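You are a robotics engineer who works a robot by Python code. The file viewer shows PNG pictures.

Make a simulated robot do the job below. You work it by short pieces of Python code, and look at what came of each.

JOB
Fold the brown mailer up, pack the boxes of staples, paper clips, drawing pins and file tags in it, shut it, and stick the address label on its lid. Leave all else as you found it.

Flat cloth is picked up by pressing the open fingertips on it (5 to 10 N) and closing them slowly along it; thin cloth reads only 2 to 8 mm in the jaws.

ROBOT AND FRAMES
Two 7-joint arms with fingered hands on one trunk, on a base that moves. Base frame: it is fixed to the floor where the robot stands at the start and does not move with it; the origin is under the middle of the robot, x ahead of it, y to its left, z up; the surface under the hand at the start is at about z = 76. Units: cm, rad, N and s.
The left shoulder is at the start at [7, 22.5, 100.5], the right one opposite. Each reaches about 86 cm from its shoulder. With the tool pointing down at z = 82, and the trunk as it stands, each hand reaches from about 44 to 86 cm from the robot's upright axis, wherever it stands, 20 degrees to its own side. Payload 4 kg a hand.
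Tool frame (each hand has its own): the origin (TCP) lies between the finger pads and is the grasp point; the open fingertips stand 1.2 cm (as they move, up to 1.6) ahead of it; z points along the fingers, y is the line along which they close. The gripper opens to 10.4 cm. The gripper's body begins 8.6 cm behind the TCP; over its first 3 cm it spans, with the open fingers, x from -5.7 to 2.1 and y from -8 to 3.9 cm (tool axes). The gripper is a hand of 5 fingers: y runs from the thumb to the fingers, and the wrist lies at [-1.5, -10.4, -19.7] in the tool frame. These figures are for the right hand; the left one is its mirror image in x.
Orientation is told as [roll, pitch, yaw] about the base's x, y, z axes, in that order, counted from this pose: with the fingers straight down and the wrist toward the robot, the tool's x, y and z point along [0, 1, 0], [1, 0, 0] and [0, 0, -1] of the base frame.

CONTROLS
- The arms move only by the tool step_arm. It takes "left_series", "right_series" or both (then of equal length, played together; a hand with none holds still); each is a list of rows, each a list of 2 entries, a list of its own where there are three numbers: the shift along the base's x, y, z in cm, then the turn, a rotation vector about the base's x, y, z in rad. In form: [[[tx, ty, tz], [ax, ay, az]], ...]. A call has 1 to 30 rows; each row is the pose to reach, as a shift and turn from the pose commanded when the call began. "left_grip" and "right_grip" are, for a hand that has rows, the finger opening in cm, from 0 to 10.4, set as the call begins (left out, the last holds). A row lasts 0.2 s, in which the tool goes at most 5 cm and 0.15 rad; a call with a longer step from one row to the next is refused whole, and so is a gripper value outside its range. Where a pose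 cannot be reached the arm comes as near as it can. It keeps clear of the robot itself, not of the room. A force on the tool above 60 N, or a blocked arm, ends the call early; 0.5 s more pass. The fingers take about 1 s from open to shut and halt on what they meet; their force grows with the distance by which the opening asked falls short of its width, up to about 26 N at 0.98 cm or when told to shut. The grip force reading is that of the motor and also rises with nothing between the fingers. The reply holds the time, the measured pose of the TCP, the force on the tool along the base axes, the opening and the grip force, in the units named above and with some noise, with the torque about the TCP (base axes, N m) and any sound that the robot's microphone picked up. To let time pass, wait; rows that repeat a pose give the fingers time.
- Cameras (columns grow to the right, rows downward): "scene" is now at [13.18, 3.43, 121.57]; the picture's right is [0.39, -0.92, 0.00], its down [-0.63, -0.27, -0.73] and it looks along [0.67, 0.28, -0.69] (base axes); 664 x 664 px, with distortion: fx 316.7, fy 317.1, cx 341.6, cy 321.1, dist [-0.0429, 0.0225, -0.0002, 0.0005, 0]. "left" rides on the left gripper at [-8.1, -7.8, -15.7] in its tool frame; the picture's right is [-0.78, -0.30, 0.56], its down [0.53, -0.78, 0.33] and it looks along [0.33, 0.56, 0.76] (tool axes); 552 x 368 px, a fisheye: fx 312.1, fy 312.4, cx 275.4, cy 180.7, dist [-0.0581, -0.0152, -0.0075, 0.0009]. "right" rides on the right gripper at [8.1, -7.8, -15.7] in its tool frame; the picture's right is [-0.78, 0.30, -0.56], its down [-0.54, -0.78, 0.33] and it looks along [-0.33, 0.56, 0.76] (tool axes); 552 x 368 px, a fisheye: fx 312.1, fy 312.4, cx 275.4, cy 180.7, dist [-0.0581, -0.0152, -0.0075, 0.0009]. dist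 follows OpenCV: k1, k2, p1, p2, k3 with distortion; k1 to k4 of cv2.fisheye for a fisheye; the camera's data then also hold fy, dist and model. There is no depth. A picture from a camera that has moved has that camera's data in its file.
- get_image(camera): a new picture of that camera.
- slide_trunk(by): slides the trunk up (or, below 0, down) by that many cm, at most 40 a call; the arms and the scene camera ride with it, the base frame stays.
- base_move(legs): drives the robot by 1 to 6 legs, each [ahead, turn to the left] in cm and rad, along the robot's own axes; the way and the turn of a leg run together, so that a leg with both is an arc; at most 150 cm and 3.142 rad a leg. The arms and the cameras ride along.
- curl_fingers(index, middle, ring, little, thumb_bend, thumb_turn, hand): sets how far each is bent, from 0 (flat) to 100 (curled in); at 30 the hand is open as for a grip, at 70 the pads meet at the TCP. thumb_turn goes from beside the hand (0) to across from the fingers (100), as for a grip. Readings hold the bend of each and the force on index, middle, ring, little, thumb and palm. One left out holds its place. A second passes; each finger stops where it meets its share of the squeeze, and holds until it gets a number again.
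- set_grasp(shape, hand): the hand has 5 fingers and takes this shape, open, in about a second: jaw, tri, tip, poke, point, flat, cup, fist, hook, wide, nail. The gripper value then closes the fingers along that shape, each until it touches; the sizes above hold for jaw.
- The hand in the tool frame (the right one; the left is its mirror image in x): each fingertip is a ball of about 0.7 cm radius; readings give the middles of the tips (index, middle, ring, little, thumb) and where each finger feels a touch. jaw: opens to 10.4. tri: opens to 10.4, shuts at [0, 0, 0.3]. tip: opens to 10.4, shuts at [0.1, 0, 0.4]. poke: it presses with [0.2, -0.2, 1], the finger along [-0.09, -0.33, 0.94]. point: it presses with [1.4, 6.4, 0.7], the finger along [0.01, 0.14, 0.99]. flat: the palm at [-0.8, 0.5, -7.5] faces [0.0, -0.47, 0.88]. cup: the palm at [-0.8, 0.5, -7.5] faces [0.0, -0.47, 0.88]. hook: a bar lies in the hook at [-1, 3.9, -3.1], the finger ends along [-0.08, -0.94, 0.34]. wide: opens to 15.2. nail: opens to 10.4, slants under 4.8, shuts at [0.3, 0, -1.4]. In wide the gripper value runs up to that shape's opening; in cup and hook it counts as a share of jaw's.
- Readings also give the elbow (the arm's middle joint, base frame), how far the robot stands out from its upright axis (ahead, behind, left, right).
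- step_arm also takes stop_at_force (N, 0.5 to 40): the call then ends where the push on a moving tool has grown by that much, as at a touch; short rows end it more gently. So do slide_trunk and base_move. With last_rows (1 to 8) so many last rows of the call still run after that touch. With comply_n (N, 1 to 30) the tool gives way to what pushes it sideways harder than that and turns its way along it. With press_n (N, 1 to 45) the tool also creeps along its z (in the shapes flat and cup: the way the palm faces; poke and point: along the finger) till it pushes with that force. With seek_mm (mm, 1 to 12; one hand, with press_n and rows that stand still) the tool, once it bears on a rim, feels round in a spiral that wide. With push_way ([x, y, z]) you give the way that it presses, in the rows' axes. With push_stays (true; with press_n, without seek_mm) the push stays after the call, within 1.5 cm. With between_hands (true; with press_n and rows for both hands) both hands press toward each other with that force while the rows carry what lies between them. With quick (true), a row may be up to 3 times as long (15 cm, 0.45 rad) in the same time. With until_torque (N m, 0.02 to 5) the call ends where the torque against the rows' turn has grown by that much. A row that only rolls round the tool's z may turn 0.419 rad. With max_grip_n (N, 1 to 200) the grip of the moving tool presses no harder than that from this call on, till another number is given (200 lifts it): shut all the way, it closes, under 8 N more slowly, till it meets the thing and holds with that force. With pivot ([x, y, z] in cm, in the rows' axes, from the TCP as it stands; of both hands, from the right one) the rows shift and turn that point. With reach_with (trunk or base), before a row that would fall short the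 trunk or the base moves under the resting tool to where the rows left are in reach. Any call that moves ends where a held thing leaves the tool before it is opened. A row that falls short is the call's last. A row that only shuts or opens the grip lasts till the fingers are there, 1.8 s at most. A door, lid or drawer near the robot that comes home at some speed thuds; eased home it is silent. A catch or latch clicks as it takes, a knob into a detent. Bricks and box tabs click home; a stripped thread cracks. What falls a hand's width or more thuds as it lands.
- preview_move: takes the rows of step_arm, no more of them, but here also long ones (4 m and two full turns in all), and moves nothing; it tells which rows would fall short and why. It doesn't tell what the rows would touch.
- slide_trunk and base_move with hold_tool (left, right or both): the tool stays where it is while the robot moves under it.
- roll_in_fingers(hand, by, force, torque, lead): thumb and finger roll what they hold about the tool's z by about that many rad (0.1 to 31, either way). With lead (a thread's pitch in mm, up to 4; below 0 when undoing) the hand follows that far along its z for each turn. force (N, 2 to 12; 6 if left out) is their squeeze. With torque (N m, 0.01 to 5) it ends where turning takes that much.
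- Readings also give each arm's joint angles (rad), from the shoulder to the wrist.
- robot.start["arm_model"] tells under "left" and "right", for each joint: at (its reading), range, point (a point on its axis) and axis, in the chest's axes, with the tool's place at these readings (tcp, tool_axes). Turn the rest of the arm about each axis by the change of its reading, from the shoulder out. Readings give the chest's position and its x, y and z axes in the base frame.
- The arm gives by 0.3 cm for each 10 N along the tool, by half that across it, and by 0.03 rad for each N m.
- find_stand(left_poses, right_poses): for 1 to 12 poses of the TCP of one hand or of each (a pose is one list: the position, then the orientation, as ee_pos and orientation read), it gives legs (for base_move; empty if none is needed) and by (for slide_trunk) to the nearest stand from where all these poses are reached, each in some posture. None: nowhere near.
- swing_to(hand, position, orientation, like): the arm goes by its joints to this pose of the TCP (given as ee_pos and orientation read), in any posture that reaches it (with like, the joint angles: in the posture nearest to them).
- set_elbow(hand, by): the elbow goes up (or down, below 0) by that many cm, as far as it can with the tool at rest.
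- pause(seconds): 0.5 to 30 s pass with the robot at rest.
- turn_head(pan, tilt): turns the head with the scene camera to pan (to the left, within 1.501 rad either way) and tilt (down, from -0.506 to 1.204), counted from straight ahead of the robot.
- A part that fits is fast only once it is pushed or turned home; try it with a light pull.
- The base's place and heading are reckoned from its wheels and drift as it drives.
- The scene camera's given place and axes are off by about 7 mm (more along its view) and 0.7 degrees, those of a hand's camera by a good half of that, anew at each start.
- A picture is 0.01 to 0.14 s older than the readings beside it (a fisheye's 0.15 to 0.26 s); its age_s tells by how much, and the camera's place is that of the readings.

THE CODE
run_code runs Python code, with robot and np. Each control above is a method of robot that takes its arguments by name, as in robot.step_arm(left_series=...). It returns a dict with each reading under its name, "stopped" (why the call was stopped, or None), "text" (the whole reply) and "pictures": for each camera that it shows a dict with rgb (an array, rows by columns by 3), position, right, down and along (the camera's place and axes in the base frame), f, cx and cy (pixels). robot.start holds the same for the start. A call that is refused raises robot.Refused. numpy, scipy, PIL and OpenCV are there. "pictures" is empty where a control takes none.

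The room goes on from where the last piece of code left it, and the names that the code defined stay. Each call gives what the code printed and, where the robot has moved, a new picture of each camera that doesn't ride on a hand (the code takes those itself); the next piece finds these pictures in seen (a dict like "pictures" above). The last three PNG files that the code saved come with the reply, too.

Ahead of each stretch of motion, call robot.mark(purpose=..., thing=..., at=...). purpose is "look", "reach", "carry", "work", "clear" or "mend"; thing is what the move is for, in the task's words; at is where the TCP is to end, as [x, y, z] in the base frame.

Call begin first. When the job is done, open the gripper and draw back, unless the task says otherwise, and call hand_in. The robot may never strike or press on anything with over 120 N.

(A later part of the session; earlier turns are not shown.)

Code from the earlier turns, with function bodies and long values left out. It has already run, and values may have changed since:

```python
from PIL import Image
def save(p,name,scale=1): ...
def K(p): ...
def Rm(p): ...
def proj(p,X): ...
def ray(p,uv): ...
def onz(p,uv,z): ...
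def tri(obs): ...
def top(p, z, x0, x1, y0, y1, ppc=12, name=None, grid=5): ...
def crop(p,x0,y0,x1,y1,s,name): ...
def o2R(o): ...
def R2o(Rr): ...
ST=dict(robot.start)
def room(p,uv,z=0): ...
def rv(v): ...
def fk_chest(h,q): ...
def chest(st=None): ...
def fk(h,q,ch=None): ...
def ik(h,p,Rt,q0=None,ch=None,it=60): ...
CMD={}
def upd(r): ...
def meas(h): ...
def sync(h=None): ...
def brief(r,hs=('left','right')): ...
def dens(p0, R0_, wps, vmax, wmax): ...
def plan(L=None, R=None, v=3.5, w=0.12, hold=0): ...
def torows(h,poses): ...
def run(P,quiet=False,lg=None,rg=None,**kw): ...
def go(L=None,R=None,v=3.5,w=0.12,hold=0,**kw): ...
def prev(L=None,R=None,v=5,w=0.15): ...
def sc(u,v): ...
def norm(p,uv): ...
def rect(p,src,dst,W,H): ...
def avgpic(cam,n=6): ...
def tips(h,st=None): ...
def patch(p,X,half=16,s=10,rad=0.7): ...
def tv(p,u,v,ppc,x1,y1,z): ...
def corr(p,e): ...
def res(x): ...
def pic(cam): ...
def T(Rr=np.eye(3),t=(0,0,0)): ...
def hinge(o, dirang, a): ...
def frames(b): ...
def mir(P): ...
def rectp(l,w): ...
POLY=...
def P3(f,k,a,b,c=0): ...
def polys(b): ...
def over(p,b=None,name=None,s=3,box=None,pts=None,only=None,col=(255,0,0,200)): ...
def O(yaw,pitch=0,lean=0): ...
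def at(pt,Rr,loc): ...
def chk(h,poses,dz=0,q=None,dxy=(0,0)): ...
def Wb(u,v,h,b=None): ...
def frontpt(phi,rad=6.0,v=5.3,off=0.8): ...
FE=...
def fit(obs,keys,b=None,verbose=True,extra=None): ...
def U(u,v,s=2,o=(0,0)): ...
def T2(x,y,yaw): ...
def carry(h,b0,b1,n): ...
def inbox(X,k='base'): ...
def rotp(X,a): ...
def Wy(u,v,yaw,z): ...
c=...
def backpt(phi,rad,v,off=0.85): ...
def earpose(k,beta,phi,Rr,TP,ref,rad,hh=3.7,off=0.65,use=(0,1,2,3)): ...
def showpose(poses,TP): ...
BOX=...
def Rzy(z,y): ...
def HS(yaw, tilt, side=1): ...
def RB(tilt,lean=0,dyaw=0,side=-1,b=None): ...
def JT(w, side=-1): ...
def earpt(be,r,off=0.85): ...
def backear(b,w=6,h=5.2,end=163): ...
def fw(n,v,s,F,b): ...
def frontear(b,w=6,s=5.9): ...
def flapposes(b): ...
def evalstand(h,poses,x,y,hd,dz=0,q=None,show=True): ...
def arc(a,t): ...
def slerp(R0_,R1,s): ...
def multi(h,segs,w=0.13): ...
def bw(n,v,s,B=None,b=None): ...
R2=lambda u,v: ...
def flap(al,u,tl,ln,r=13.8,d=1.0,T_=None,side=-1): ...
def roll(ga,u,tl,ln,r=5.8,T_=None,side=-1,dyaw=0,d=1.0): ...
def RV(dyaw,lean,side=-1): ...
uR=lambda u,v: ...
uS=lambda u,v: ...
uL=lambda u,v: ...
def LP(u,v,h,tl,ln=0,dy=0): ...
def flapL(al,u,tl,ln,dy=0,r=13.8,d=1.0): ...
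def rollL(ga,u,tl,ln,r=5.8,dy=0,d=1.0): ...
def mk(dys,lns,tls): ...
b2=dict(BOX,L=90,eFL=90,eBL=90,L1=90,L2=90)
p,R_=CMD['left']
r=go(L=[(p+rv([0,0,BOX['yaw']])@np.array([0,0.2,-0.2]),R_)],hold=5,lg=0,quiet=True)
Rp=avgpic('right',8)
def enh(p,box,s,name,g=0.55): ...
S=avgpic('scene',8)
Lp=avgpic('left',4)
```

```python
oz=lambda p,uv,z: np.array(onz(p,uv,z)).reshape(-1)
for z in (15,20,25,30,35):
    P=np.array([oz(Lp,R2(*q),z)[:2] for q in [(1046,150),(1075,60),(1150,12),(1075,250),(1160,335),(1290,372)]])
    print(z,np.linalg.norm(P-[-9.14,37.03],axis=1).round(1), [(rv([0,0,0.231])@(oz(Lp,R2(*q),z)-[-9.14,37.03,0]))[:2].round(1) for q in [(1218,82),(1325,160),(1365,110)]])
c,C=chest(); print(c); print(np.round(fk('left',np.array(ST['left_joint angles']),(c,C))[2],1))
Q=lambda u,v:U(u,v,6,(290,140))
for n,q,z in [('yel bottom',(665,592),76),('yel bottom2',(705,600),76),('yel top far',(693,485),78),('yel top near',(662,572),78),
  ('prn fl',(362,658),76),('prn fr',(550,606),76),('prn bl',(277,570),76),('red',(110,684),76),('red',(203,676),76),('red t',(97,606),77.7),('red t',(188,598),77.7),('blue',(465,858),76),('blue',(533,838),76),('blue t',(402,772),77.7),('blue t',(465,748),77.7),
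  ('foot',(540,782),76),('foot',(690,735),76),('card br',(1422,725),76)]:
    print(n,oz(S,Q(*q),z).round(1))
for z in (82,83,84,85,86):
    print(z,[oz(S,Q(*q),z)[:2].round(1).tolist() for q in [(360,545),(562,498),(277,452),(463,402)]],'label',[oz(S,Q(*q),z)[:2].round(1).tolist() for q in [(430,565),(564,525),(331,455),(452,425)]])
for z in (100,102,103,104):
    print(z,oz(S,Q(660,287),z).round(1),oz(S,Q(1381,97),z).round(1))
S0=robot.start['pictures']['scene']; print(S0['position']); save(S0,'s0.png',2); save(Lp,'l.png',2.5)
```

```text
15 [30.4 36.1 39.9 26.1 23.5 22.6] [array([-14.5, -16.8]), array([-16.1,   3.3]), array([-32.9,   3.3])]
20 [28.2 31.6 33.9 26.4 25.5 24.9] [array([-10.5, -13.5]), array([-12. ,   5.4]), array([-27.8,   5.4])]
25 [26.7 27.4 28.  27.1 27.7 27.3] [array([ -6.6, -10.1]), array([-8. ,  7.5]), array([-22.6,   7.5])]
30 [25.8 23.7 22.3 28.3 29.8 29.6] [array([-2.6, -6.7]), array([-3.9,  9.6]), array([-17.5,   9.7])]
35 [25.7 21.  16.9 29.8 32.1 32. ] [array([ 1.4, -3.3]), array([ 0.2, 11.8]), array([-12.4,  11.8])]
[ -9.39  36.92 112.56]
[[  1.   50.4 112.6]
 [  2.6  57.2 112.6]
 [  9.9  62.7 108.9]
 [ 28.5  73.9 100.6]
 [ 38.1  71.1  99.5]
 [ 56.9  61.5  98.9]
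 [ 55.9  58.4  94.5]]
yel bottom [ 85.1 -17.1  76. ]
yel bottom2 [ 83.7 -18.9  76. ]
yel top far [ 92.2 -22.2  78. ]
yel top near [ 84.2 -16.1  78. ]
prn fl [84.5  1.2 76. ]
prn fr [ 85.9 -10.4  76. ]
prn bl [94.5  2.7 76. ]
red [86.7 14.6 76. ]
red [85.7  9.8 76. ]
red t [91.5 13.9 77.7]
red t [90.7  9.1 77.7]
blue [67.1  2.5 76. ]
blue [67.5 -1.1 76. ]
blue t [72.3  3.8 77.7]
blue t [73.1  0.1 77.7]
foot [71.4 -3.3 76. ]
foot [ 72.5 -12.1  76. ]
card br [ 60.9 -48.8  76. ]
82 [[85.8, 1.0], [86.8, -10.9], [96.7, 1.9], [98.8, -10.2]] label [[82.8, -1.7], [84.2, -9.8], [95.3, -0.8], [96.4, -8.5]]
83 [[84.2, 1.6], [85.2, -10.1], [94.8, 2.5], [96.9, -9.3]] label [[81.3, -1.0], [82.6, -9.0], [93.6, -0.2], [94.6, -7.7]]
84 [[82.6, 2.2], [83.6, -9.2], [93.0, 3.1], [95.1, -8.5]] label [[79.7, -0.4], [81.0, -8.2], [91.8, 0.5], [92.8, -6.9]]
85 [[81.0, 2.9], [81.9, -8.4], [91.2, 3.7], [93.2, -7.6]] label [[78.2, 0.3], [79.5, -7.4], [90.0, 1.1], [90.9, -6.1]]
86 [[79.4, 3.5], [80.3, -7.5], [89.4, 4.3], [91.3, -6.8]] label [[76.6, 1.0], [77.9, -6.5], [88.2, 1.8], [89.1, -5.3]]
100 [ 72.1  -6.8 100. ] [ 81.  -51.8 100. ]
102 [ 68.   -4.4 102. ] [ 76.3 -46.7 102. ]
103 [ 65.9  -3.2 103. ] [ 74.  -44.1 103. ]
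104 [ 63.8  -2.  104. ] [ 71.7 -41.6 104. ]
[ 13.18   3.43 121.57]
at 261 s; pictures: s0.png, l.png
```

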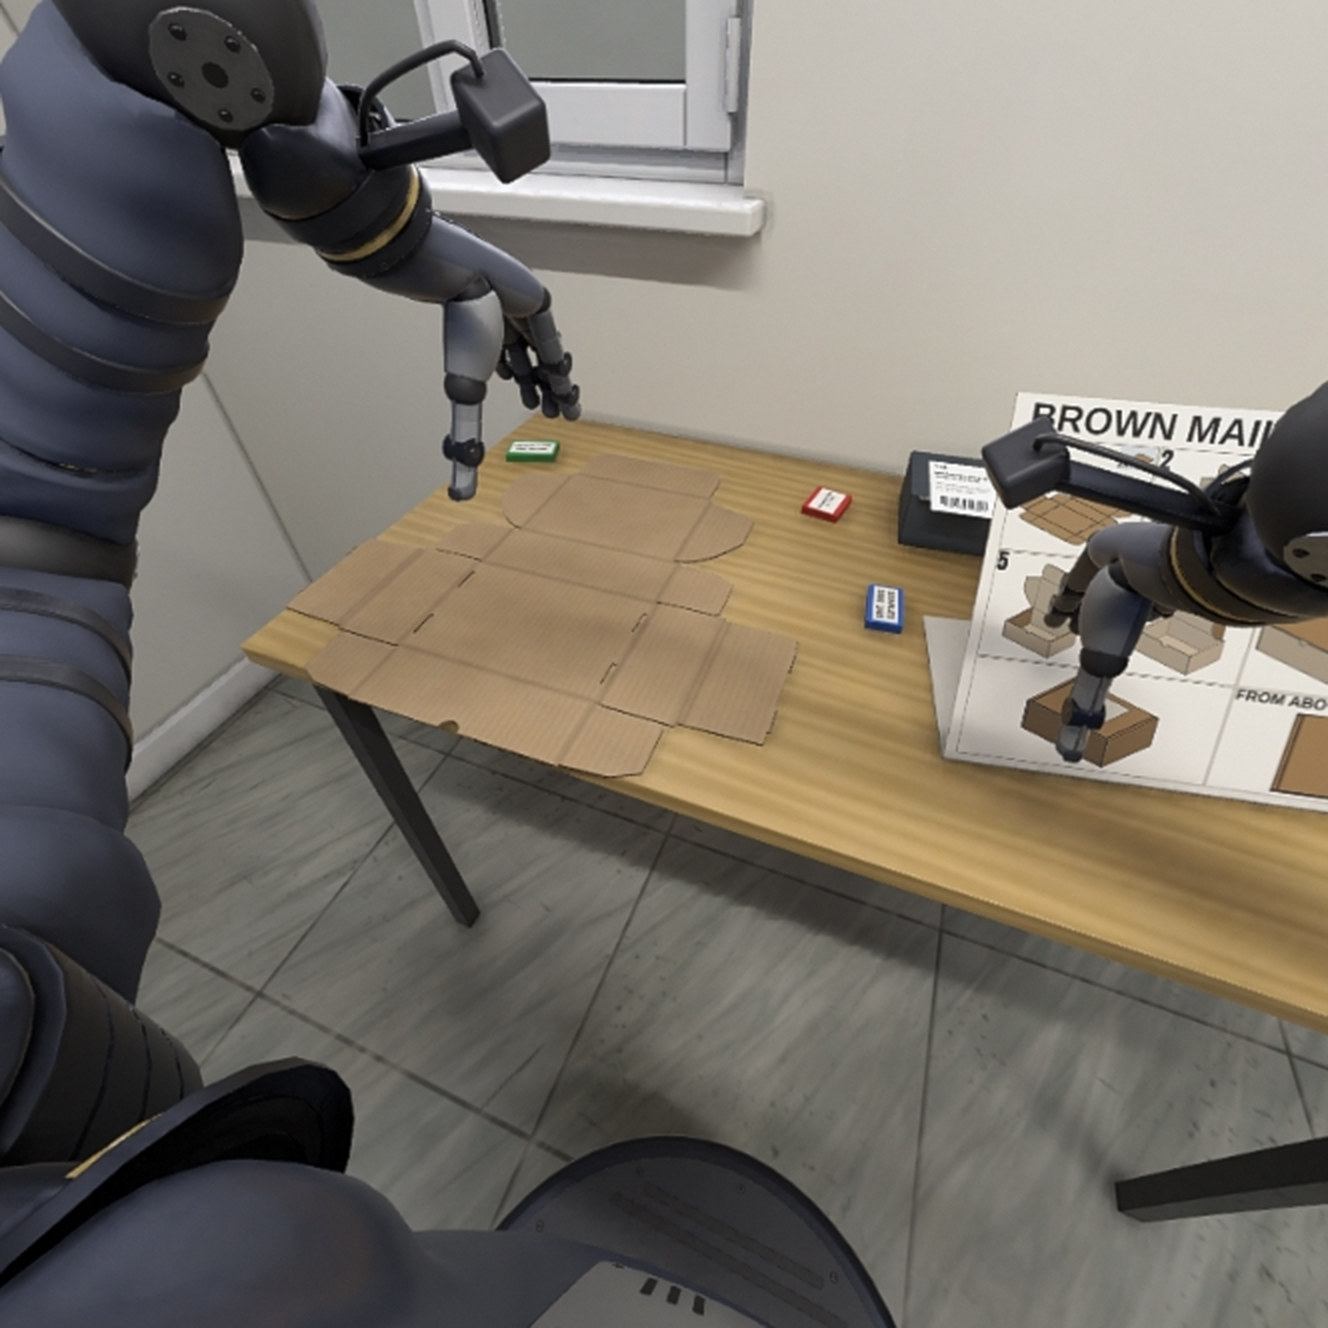

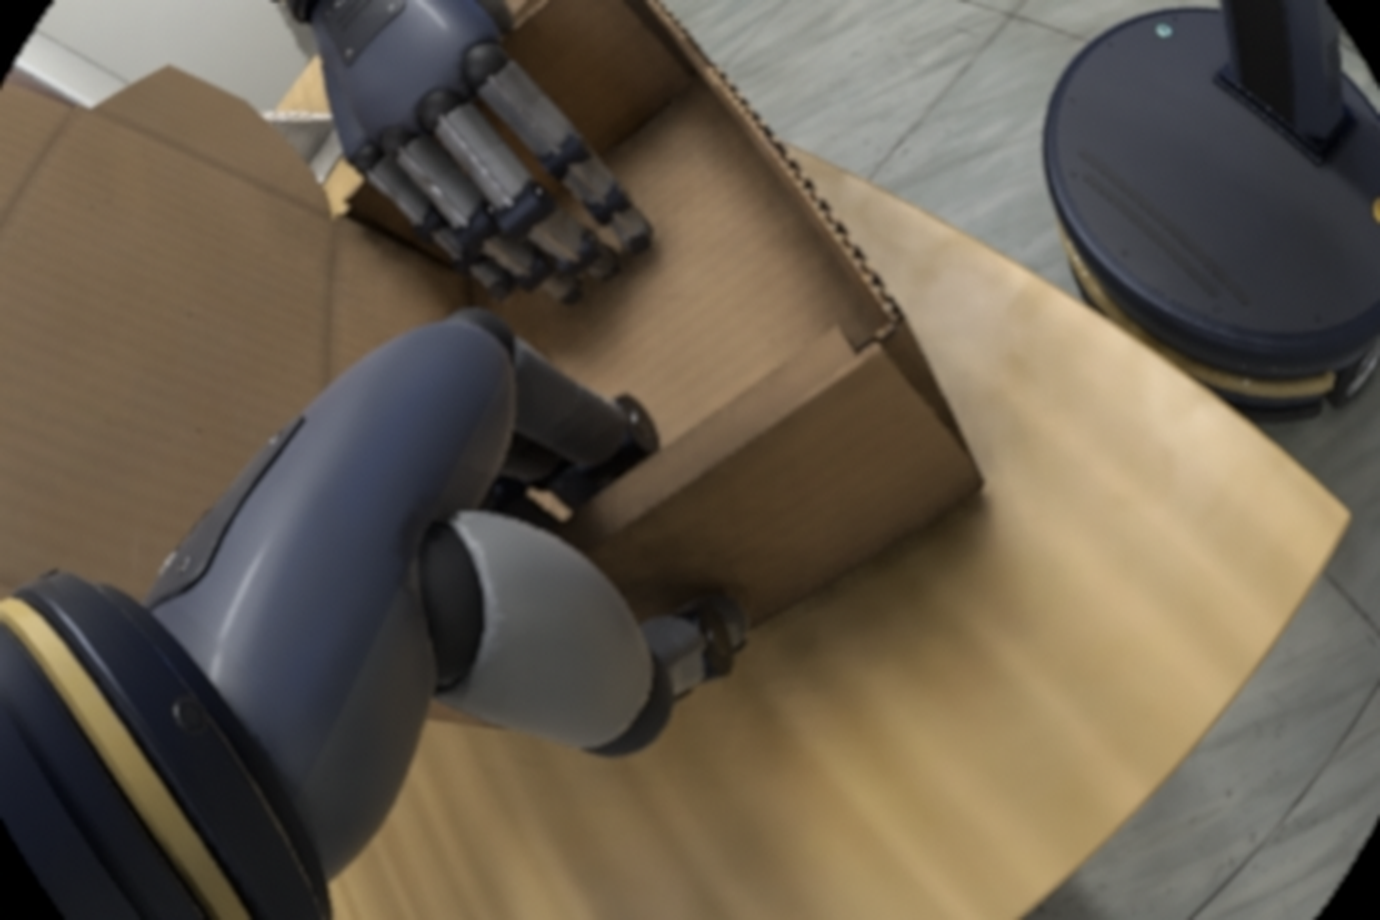

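```python
BOX.update(L=90,L1=90,L2=90,eFL=90,eBL=90,dL=1.0)
S=avgpic('scene',6); over(S,name='s.png',s=4,box=(70,150,410,490))
print({k:np.round(v,1).tolist() for k,v in POLY.items() if k in('dL','tuck','lid')}); print(FE)
```

```text
{'lid': [[0.0, -10.4], [14.8, -10.4], [14.8, 10.4], [0.0, 10.4]], 'tuck': [[0.0, -10.1], [5.6, -10.0], [7.0, -8.8], [7.0, 8.8], [5.6, 10.0], [0.0, 10.1]], 'dL': [[0.0, -0.1], [1.6, -0.4], [3.2, -1.5], [5.2, -3.7], [6.9, -6.6], [7.0, -11.9], [0.0, -14.4]]}
{'sLB': ('base', 4.1, 10.95), 'sLF': ('base', -4.05, 10.95), 'sRB': ('base', 4.1, -10.95), 'sRF': ('base', -4.05, -10.95), 'bl': ('base', 7.75, 11.37), 'br': ('base', 7.75, -11.37), 'fl': ('base', -7.75, 11.37), 'fr': ('base', -7.75, -11.37), 'hl': ('lid', 0, 10.45), 'hr': ('lid', 0, -10.45), 'll': ('lid', 14.85, 10.4), 'lr': ('lid', 14.85, -10.4), 'ilf': ('L2', 7.45, 7.2), 'ilb': ('L2', 7.45, -7.2), 'irf': ('R2', 7.45, -7.2), 'irb': ('R2', 7.45, 7.2), 'Ftl': ('F', 7.6, -11.2), 'Ftr': ('F', 7.6, 11.2), 'nl': ('F', 7.6, -1.05), 'nr': ('F', 7.6, 1.05)}
at 261 s; pictures: s.png
```

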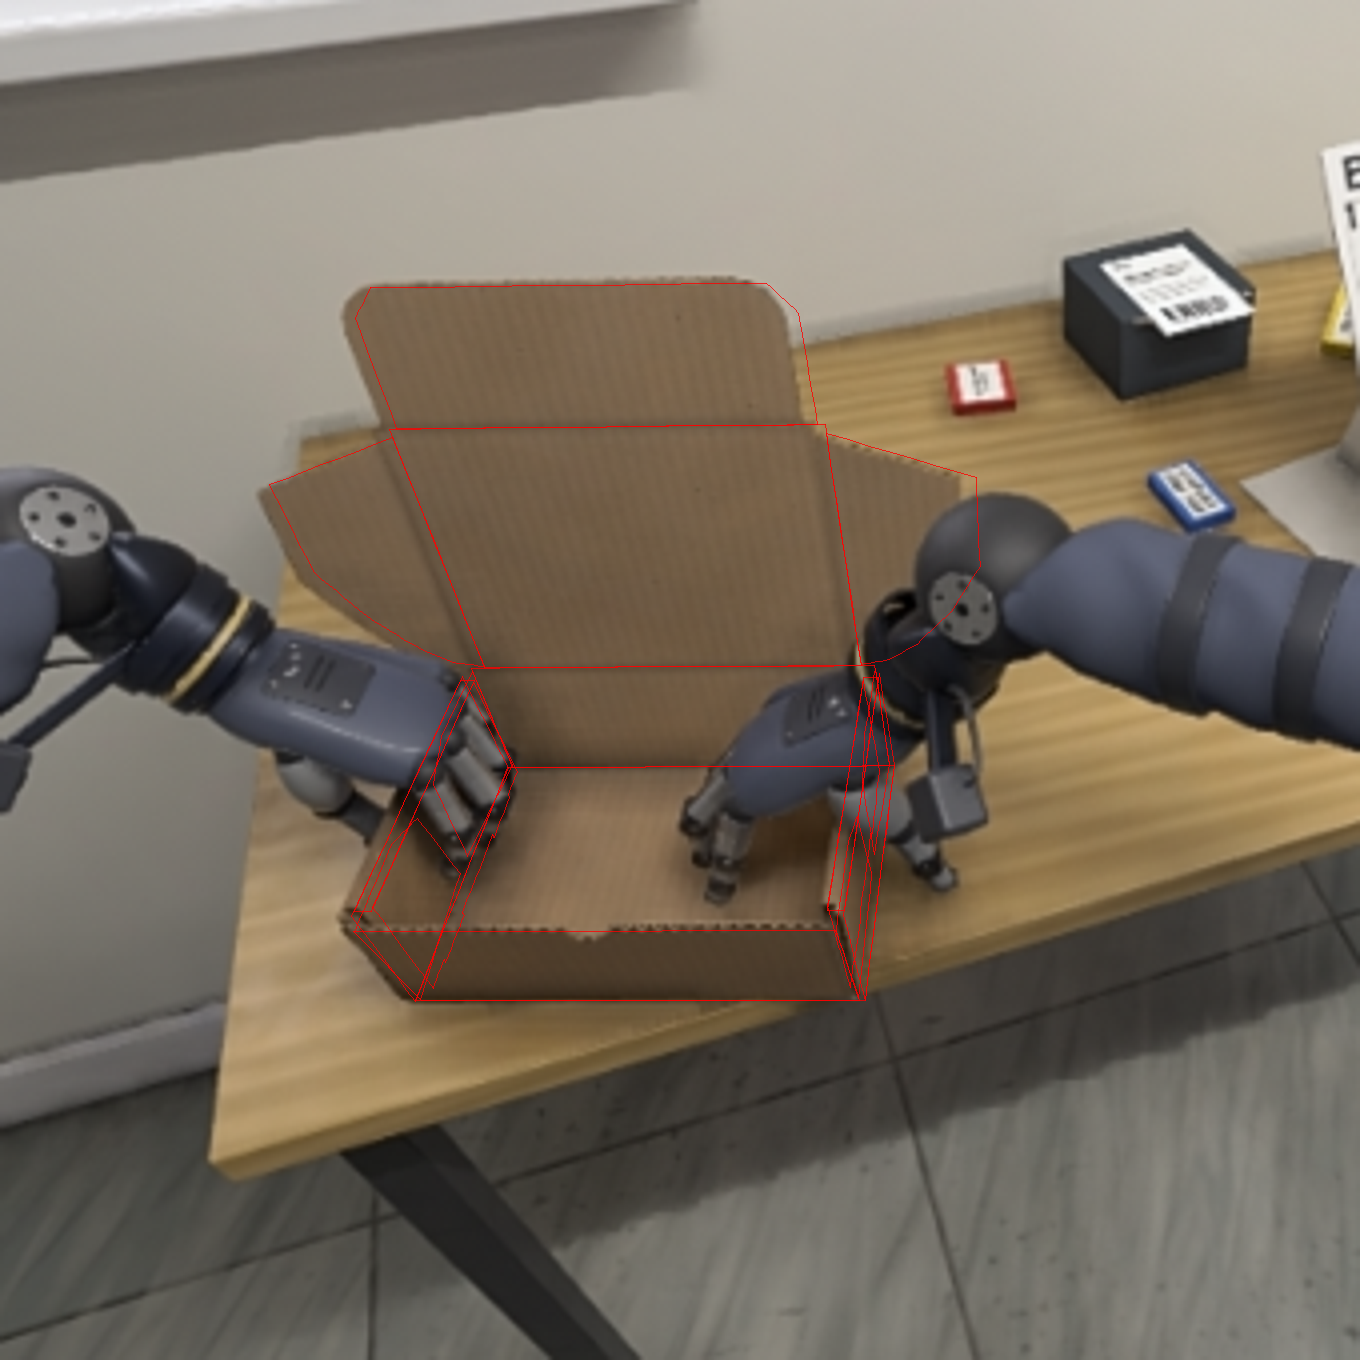

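```python
sync('right')
b0=(BOX['x'],BOX['y']+0.2,BOX['yaw']); b1=(51.3,39.5,0.0)
Lc=carry('left',b0,b1,6); Rc=[(p+[0,0,0.45],R_) for p,R_ in carry('right',b0,b1,6)]
Lc=[(CMD['left'][0]+[0,0,0.05],CMD['left'][1])]+[(p+[0,0,0.1],R_) for p,R_ in Lc]; Rc=[(CMD['right'][0]+[0,0,0.45],CMD['right'][1])]+Rc
t=prev(L=Lc,R=Rc)
if 'short' not in t:
    robot.mark(purpose='carry',thing='folded mailer (slide it square onto the table)',at=list(map(float,Lc[-1][0].round(1))))
    r=go(L=Lc,R=Rc,v=2,w=0.1,hold=1)
    BOX.update(x=b1[0],y=b1[1],yaw=b1[2])
    S=avgpic('scene',4); over(S,name='s.png',s=4,box=(70,150,410,490))
```

```text
every row is in reach
left fingertips at the last pose, as now bent (base frame): [[50.0, 50.0, 78.8], [51.6, 49.9, 78.8], [53.3, 49.8, 79.2], [54.9, 49.9, 80.4], [50.4, 51.8, 79.0]]
right fingertips at the last pose, as now bent (base frame): [[49.2, 35.4, 76.3], [50.9, 35.5, 76.2], [52.6, 35.5, 76.6], [54.1, 35.4, 78.5], [49.7, 23.7, 77.2]]
t=263.8 stopped=None
 l p=[50.63, 50.8, 79.19] o=[0.001, -0.003, -1.573] F=[1.2, -0.5, 0.3] T=[0.04, 0.11, -0.22] w=0.84 ff=[12.1, 5.4, 1.5, 2.8, 20.1, 0.0] q=[0.92, 0.91, -0.98, 1.4, -1.39, 1.2, 2.06]
 r p=[49.65, 29.99, 77.67] o=[-0.004, 0.036, 1.579] F=[-3.8, -0.8, 13.3] T=[0.8, -0.07, 0.21] w=9.85 ff=[0.1, 12.9, 0.0, 0.0, 0.0, 0.0] q=[1.22, 0.01, -1.33, 0.74, 1.74, -1.22, -1.23]
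 ! left joints allow a turn about the tool's z of: [5.411, -0.698]
 ! right joints allow a turn about the tool's z of: [2.793, -0.175]
at 264 s; pictures: scene, s.png
```

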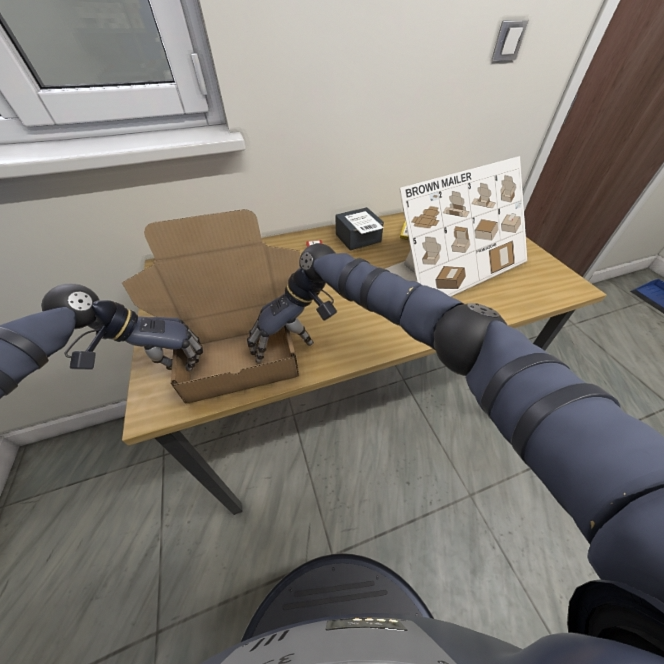

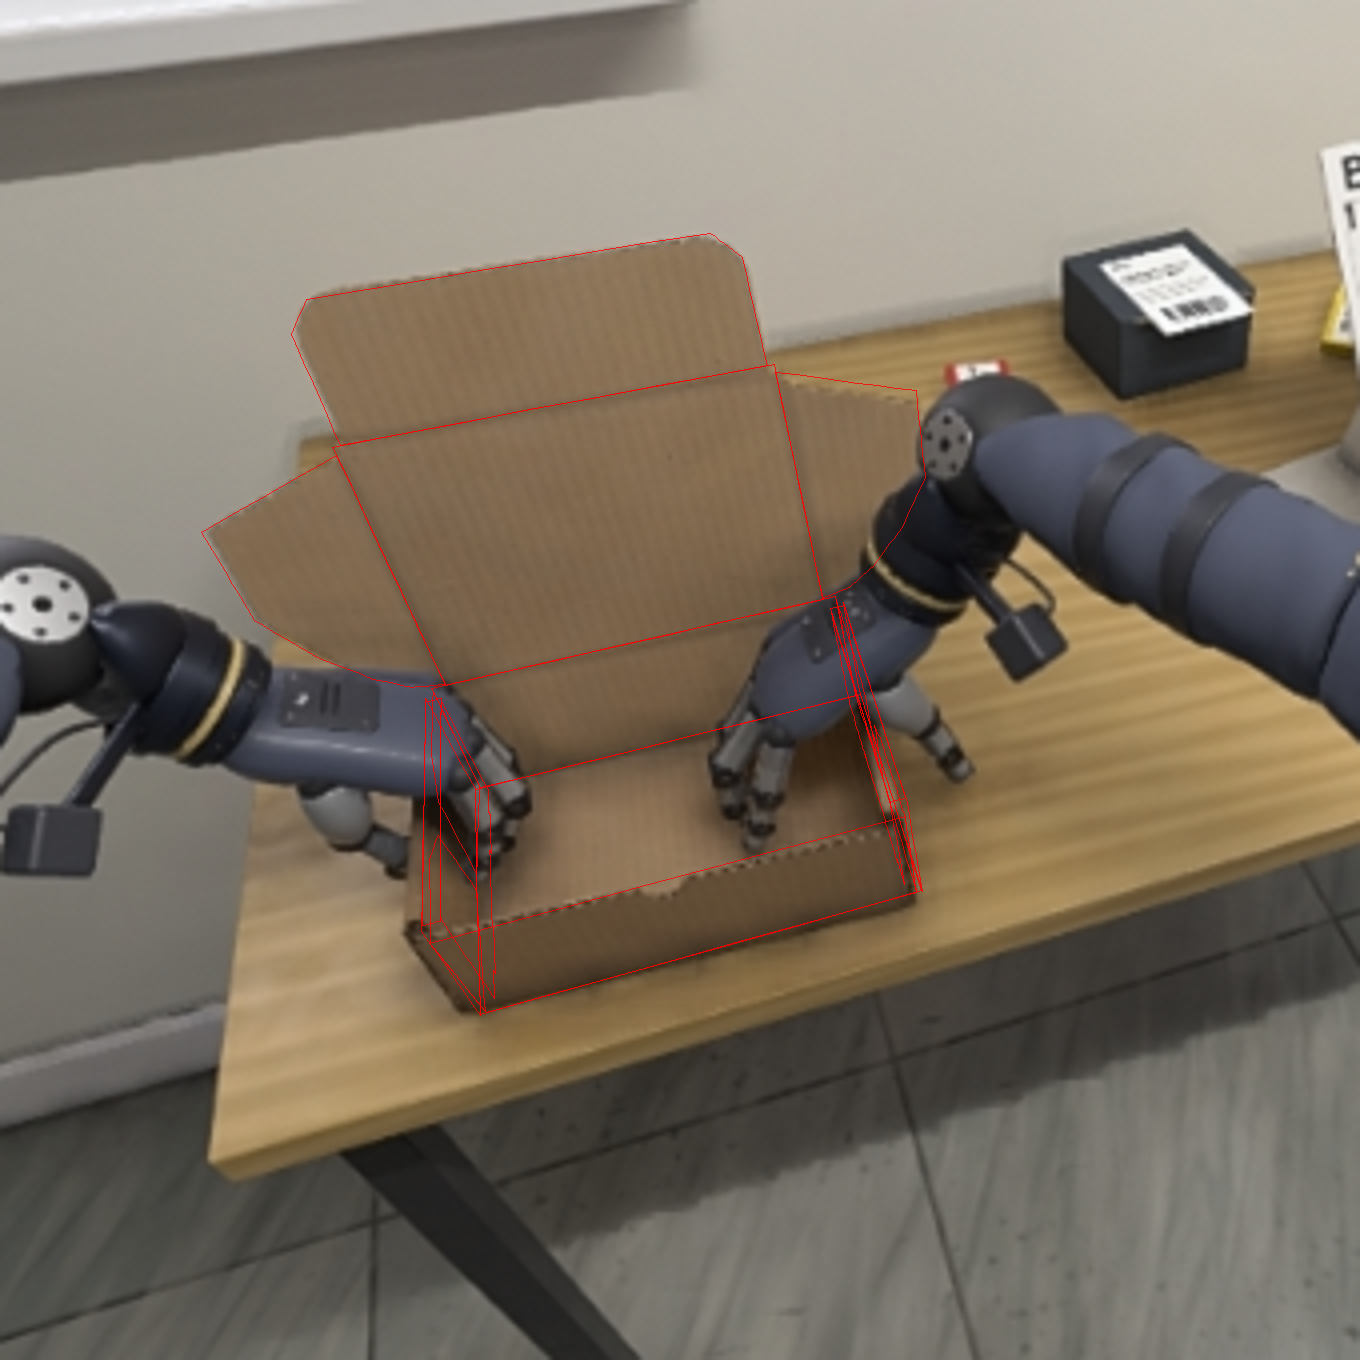

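```python
sync('right')
pl,Rl=CMD['left']; pr,Rr_=CMD['right']
Ls=[(pl+[0,0,0.6],Rl),(pl+[-0.5,0.3,9.5],Rl),(np.array([47,58,100.]),O(-1.1,0.15)),(np.array([43,63,110.]),O(-0.6,0.4))]
Rs=[(pr+[-0.1,0,1.5],Rr_),(pr+[-1.0,0,11],Rr_),(np.array([48,25,94.]),O(1.0,0.1)),(np.array([48.5,20,98.]),O(0.35,0.25))]
chk('left',Ls); chk('right',Rs)
t=prev(L=Ls,R=Rs)
if 'short' not in t:
    robot.mark(purpose='clear',thing='folded mailer',at=[43,63,110])
    P=plan(Ls[:1],Rs[:1],v=0.6); r=run(P,lg=6.5,quiet=True); print(r['left_finger forces'],r['left_width'])
    r=go(L=Ls[1:],R=Rs[1:],v=4,w=0.14,hold=1)
    S=avgpic('scene',4); over(S,name='s.png',s=4,box=(70,150,410,490)); Rp=avgpic('right',6); save(Rp,'r.png',2.5); Lp=avgpic('left',4); over(Lp,name='l.png',s=2.5)
```

```text
l [50.7 51.  79.8] err 0.0 0.00 q [ 1.03  0.95 -1.16  1.4  -1.3   1.13  2.05] margin 0.87 elb [ 26.  78. 103.] wr [52. 61. 99.]
l [50.2 51.3 88.6] err 0.0 0.00 q [ 1.27  1.03 -1.27  1.5  -1.2   1.21  2.16] margin 0.80 elb [ 26.  80. 108.] wr [ 52.  62. 108.]
l [ 47.  58. 100.] err 0.0 0.00 q [ 1.48  1.42 -1.3   1.83 -1.16  1.04  2.61] margin 0.39 elb [ 17.  87. 112.] wr [ 42.  71. 118.]
l [ 43.  63. 110.] err 0.0 0.00 q [ 0.45  2.28 -0.51  2.16 -0.37  0.3   2.42] margin 0.29 elb [  1.  84. 132.] wr [ 30.  74. 124.]
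r [49.6 30.  79.2] err 0.0 0.00 q [ 1.2   0.01 -1.22  0.78  1.63 -1.28 -1.2 ] margin 0.42 elb [ 23.   8. 101.] wr [51. 20. 99.]
r [48.6 30.  88.7] err 0.0 0.00 q [ 1.33  0.09 -1.2   0.97  1.69 -1.37 -1.02] margin 0.49 elb [ 23.   5. 105.] wr [ 50.  20. 109.]
r [48. 25. 94.] err 0.0 0.00 q [ 1.3   0.41 -1.16  1.46  1.49 -1.12 -0.29] margin 0.81 elb [ 19.  -5. 105.] wr [ 43.  14. 113.]
r [48.5 20.  98. ] err 0.0 0.00 q [ 1.31  0.58 -1.18  1.81  0.92 -1.11  0.63] margin 0.71 elb [ 15.  -9. 106.] wr [ 35.  13. 115.]
every row is in reach
left fingertips at the last pose, as now bent (base frame): [[43.5, 62.3, 110.0], [44.2, 63.3, 110.2], [45.3, 64.7, 110.5], [45.7, 66.2, 111.5], [42.3, 63.6, 109.5]]
right fingertips at the last pose, as now bent (base frame): [[53.8, 22.1, 98.3], [54.4, 20.4, 98.2], [55.0, 18.9, 98.6], [54.9, 17.3, 100.4], [43.2, 17.7, 95.8]]
[0.0, 0.1, 0.1, 0.0, 0.0, 0.0] 6.58
t=269.4 stopped=None
 l p=[43.01, 63.1, 109.89] o=[-0.001, -0.399, -0.598] F=[0.6, -0.1, -0.3] T=[0.02, -0.02, -0.01] w=6.57 ff=[0.0, 0.0, 0.0, 0.0, 0.0, 0.0] q=[0.72, 2.04, -0.57, 2.16, -1.04, 0.51, 3.0]
 r p=[48.63, 19.69, 97.25] o=[0.011, -0.223, 0.339] F=[-0.4, 0.9, 0.0] T=[0.01, -0.01, 0.01] w=9.81 ff=[0.1, 0.0, 0.0, 0.1, 0.0, 0.1] q=[1.45, 0.62, -1.36, 1.79, 0.99, -1.01, 0.7]
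 ! left joints allow a turn about the tool's z of: [6.109, -0.349]
 ! right joints allow a turn about the tool's z of: [2.618, -3.142]
at 269 s; pictures: scene, s.png, r.png, l.png
```

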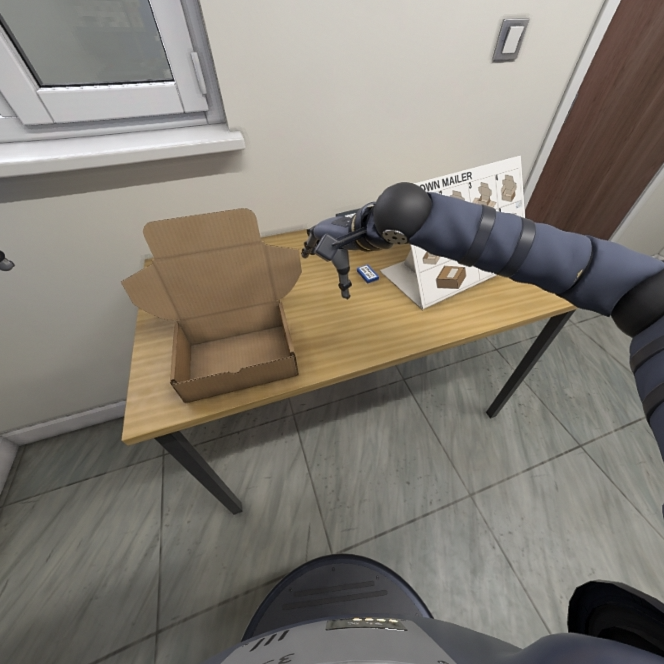

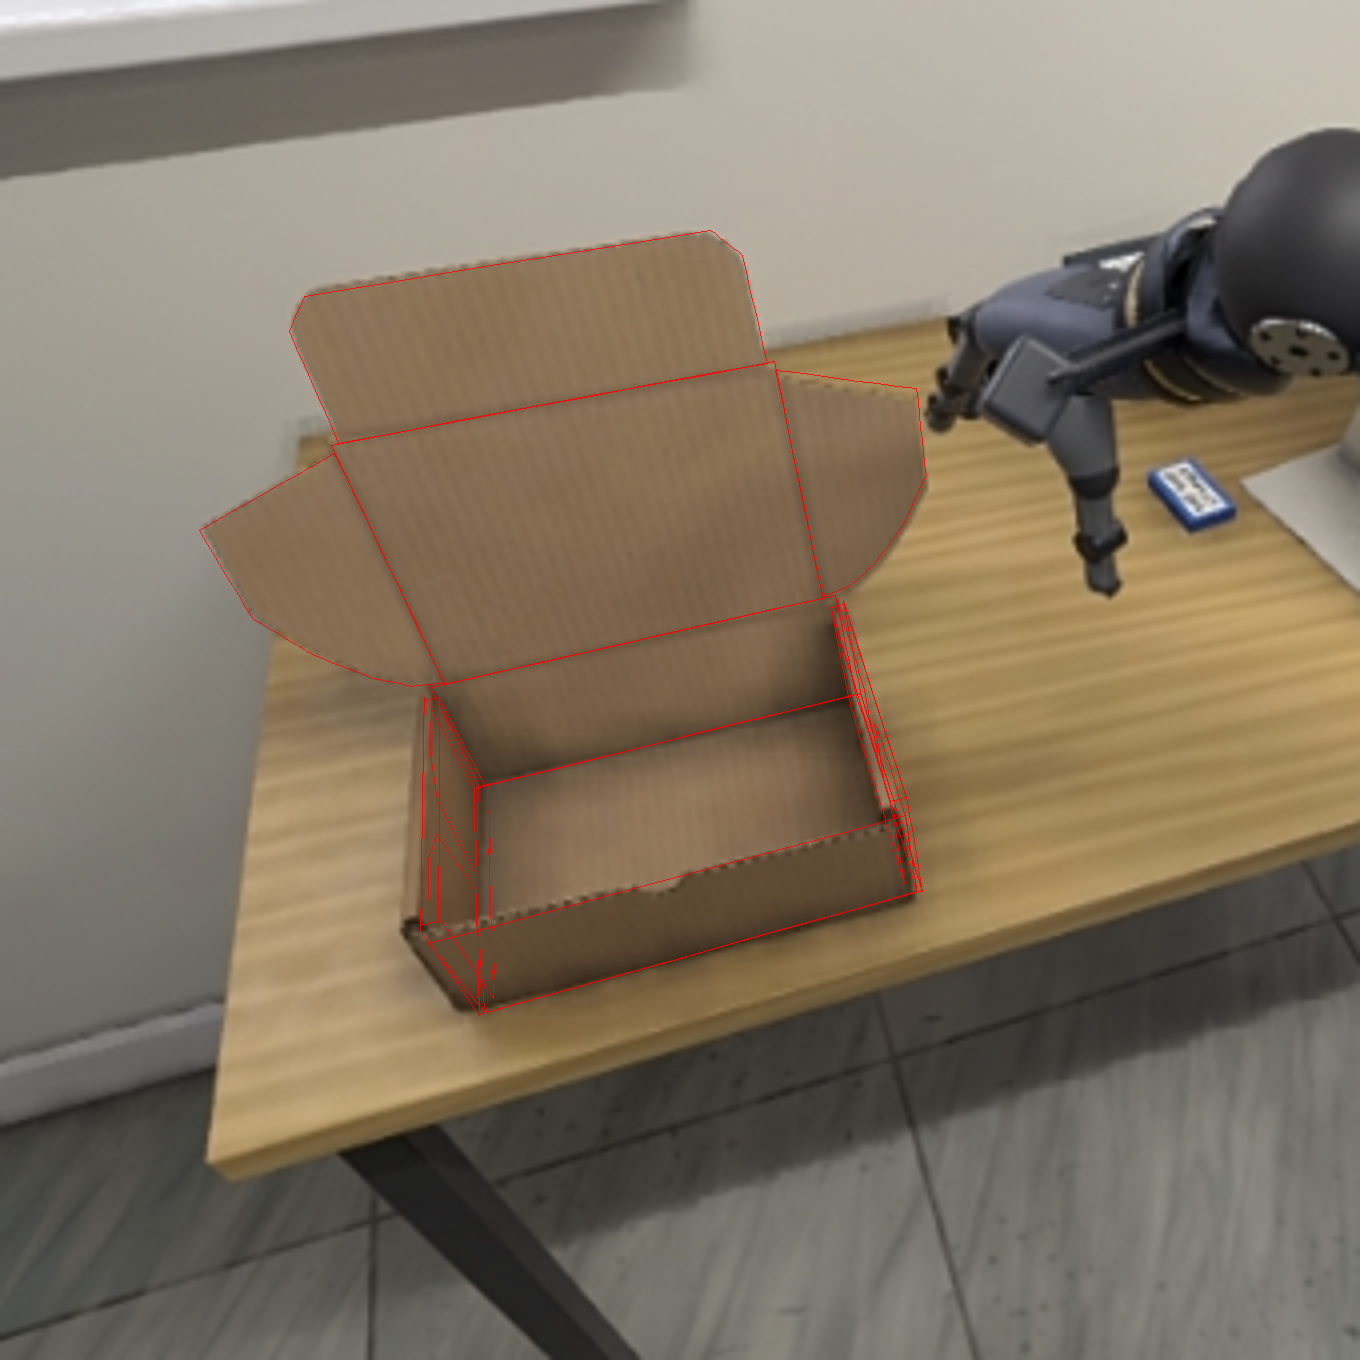

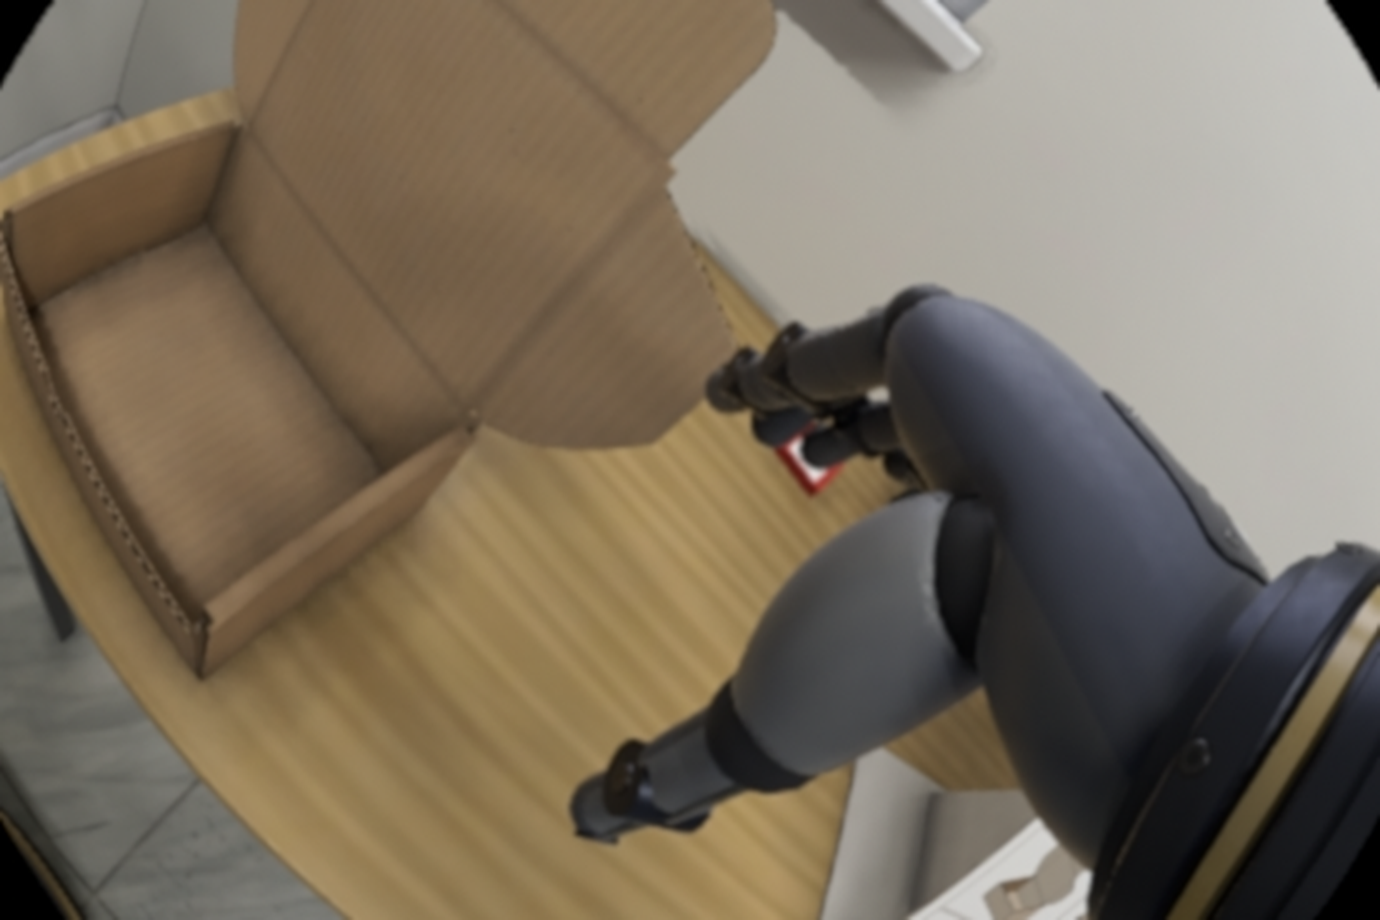

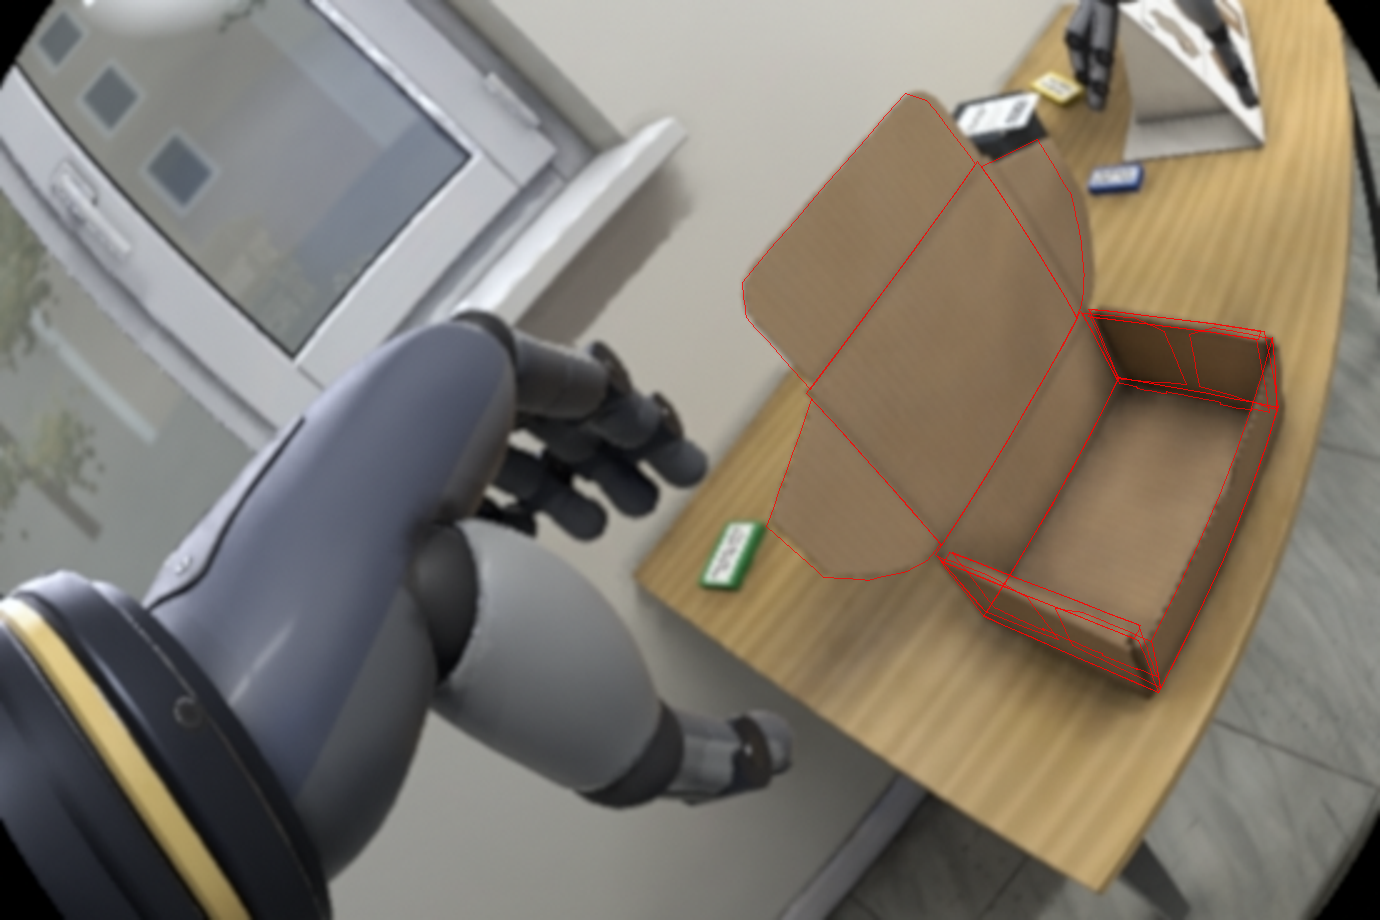

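```python
sync()
Lp=avgpic('left',12); LpA=Lp; SA=S
crop(Lp,370,0,520,90,10,'l.png'); crop(Lp,265,195,325,250,14,'l2.png')
print(Lp['position'])
```

```text
[ 27.29278077  63.83648171 121.34111547]
at 269 s; pictures: l.png, l2.png
```

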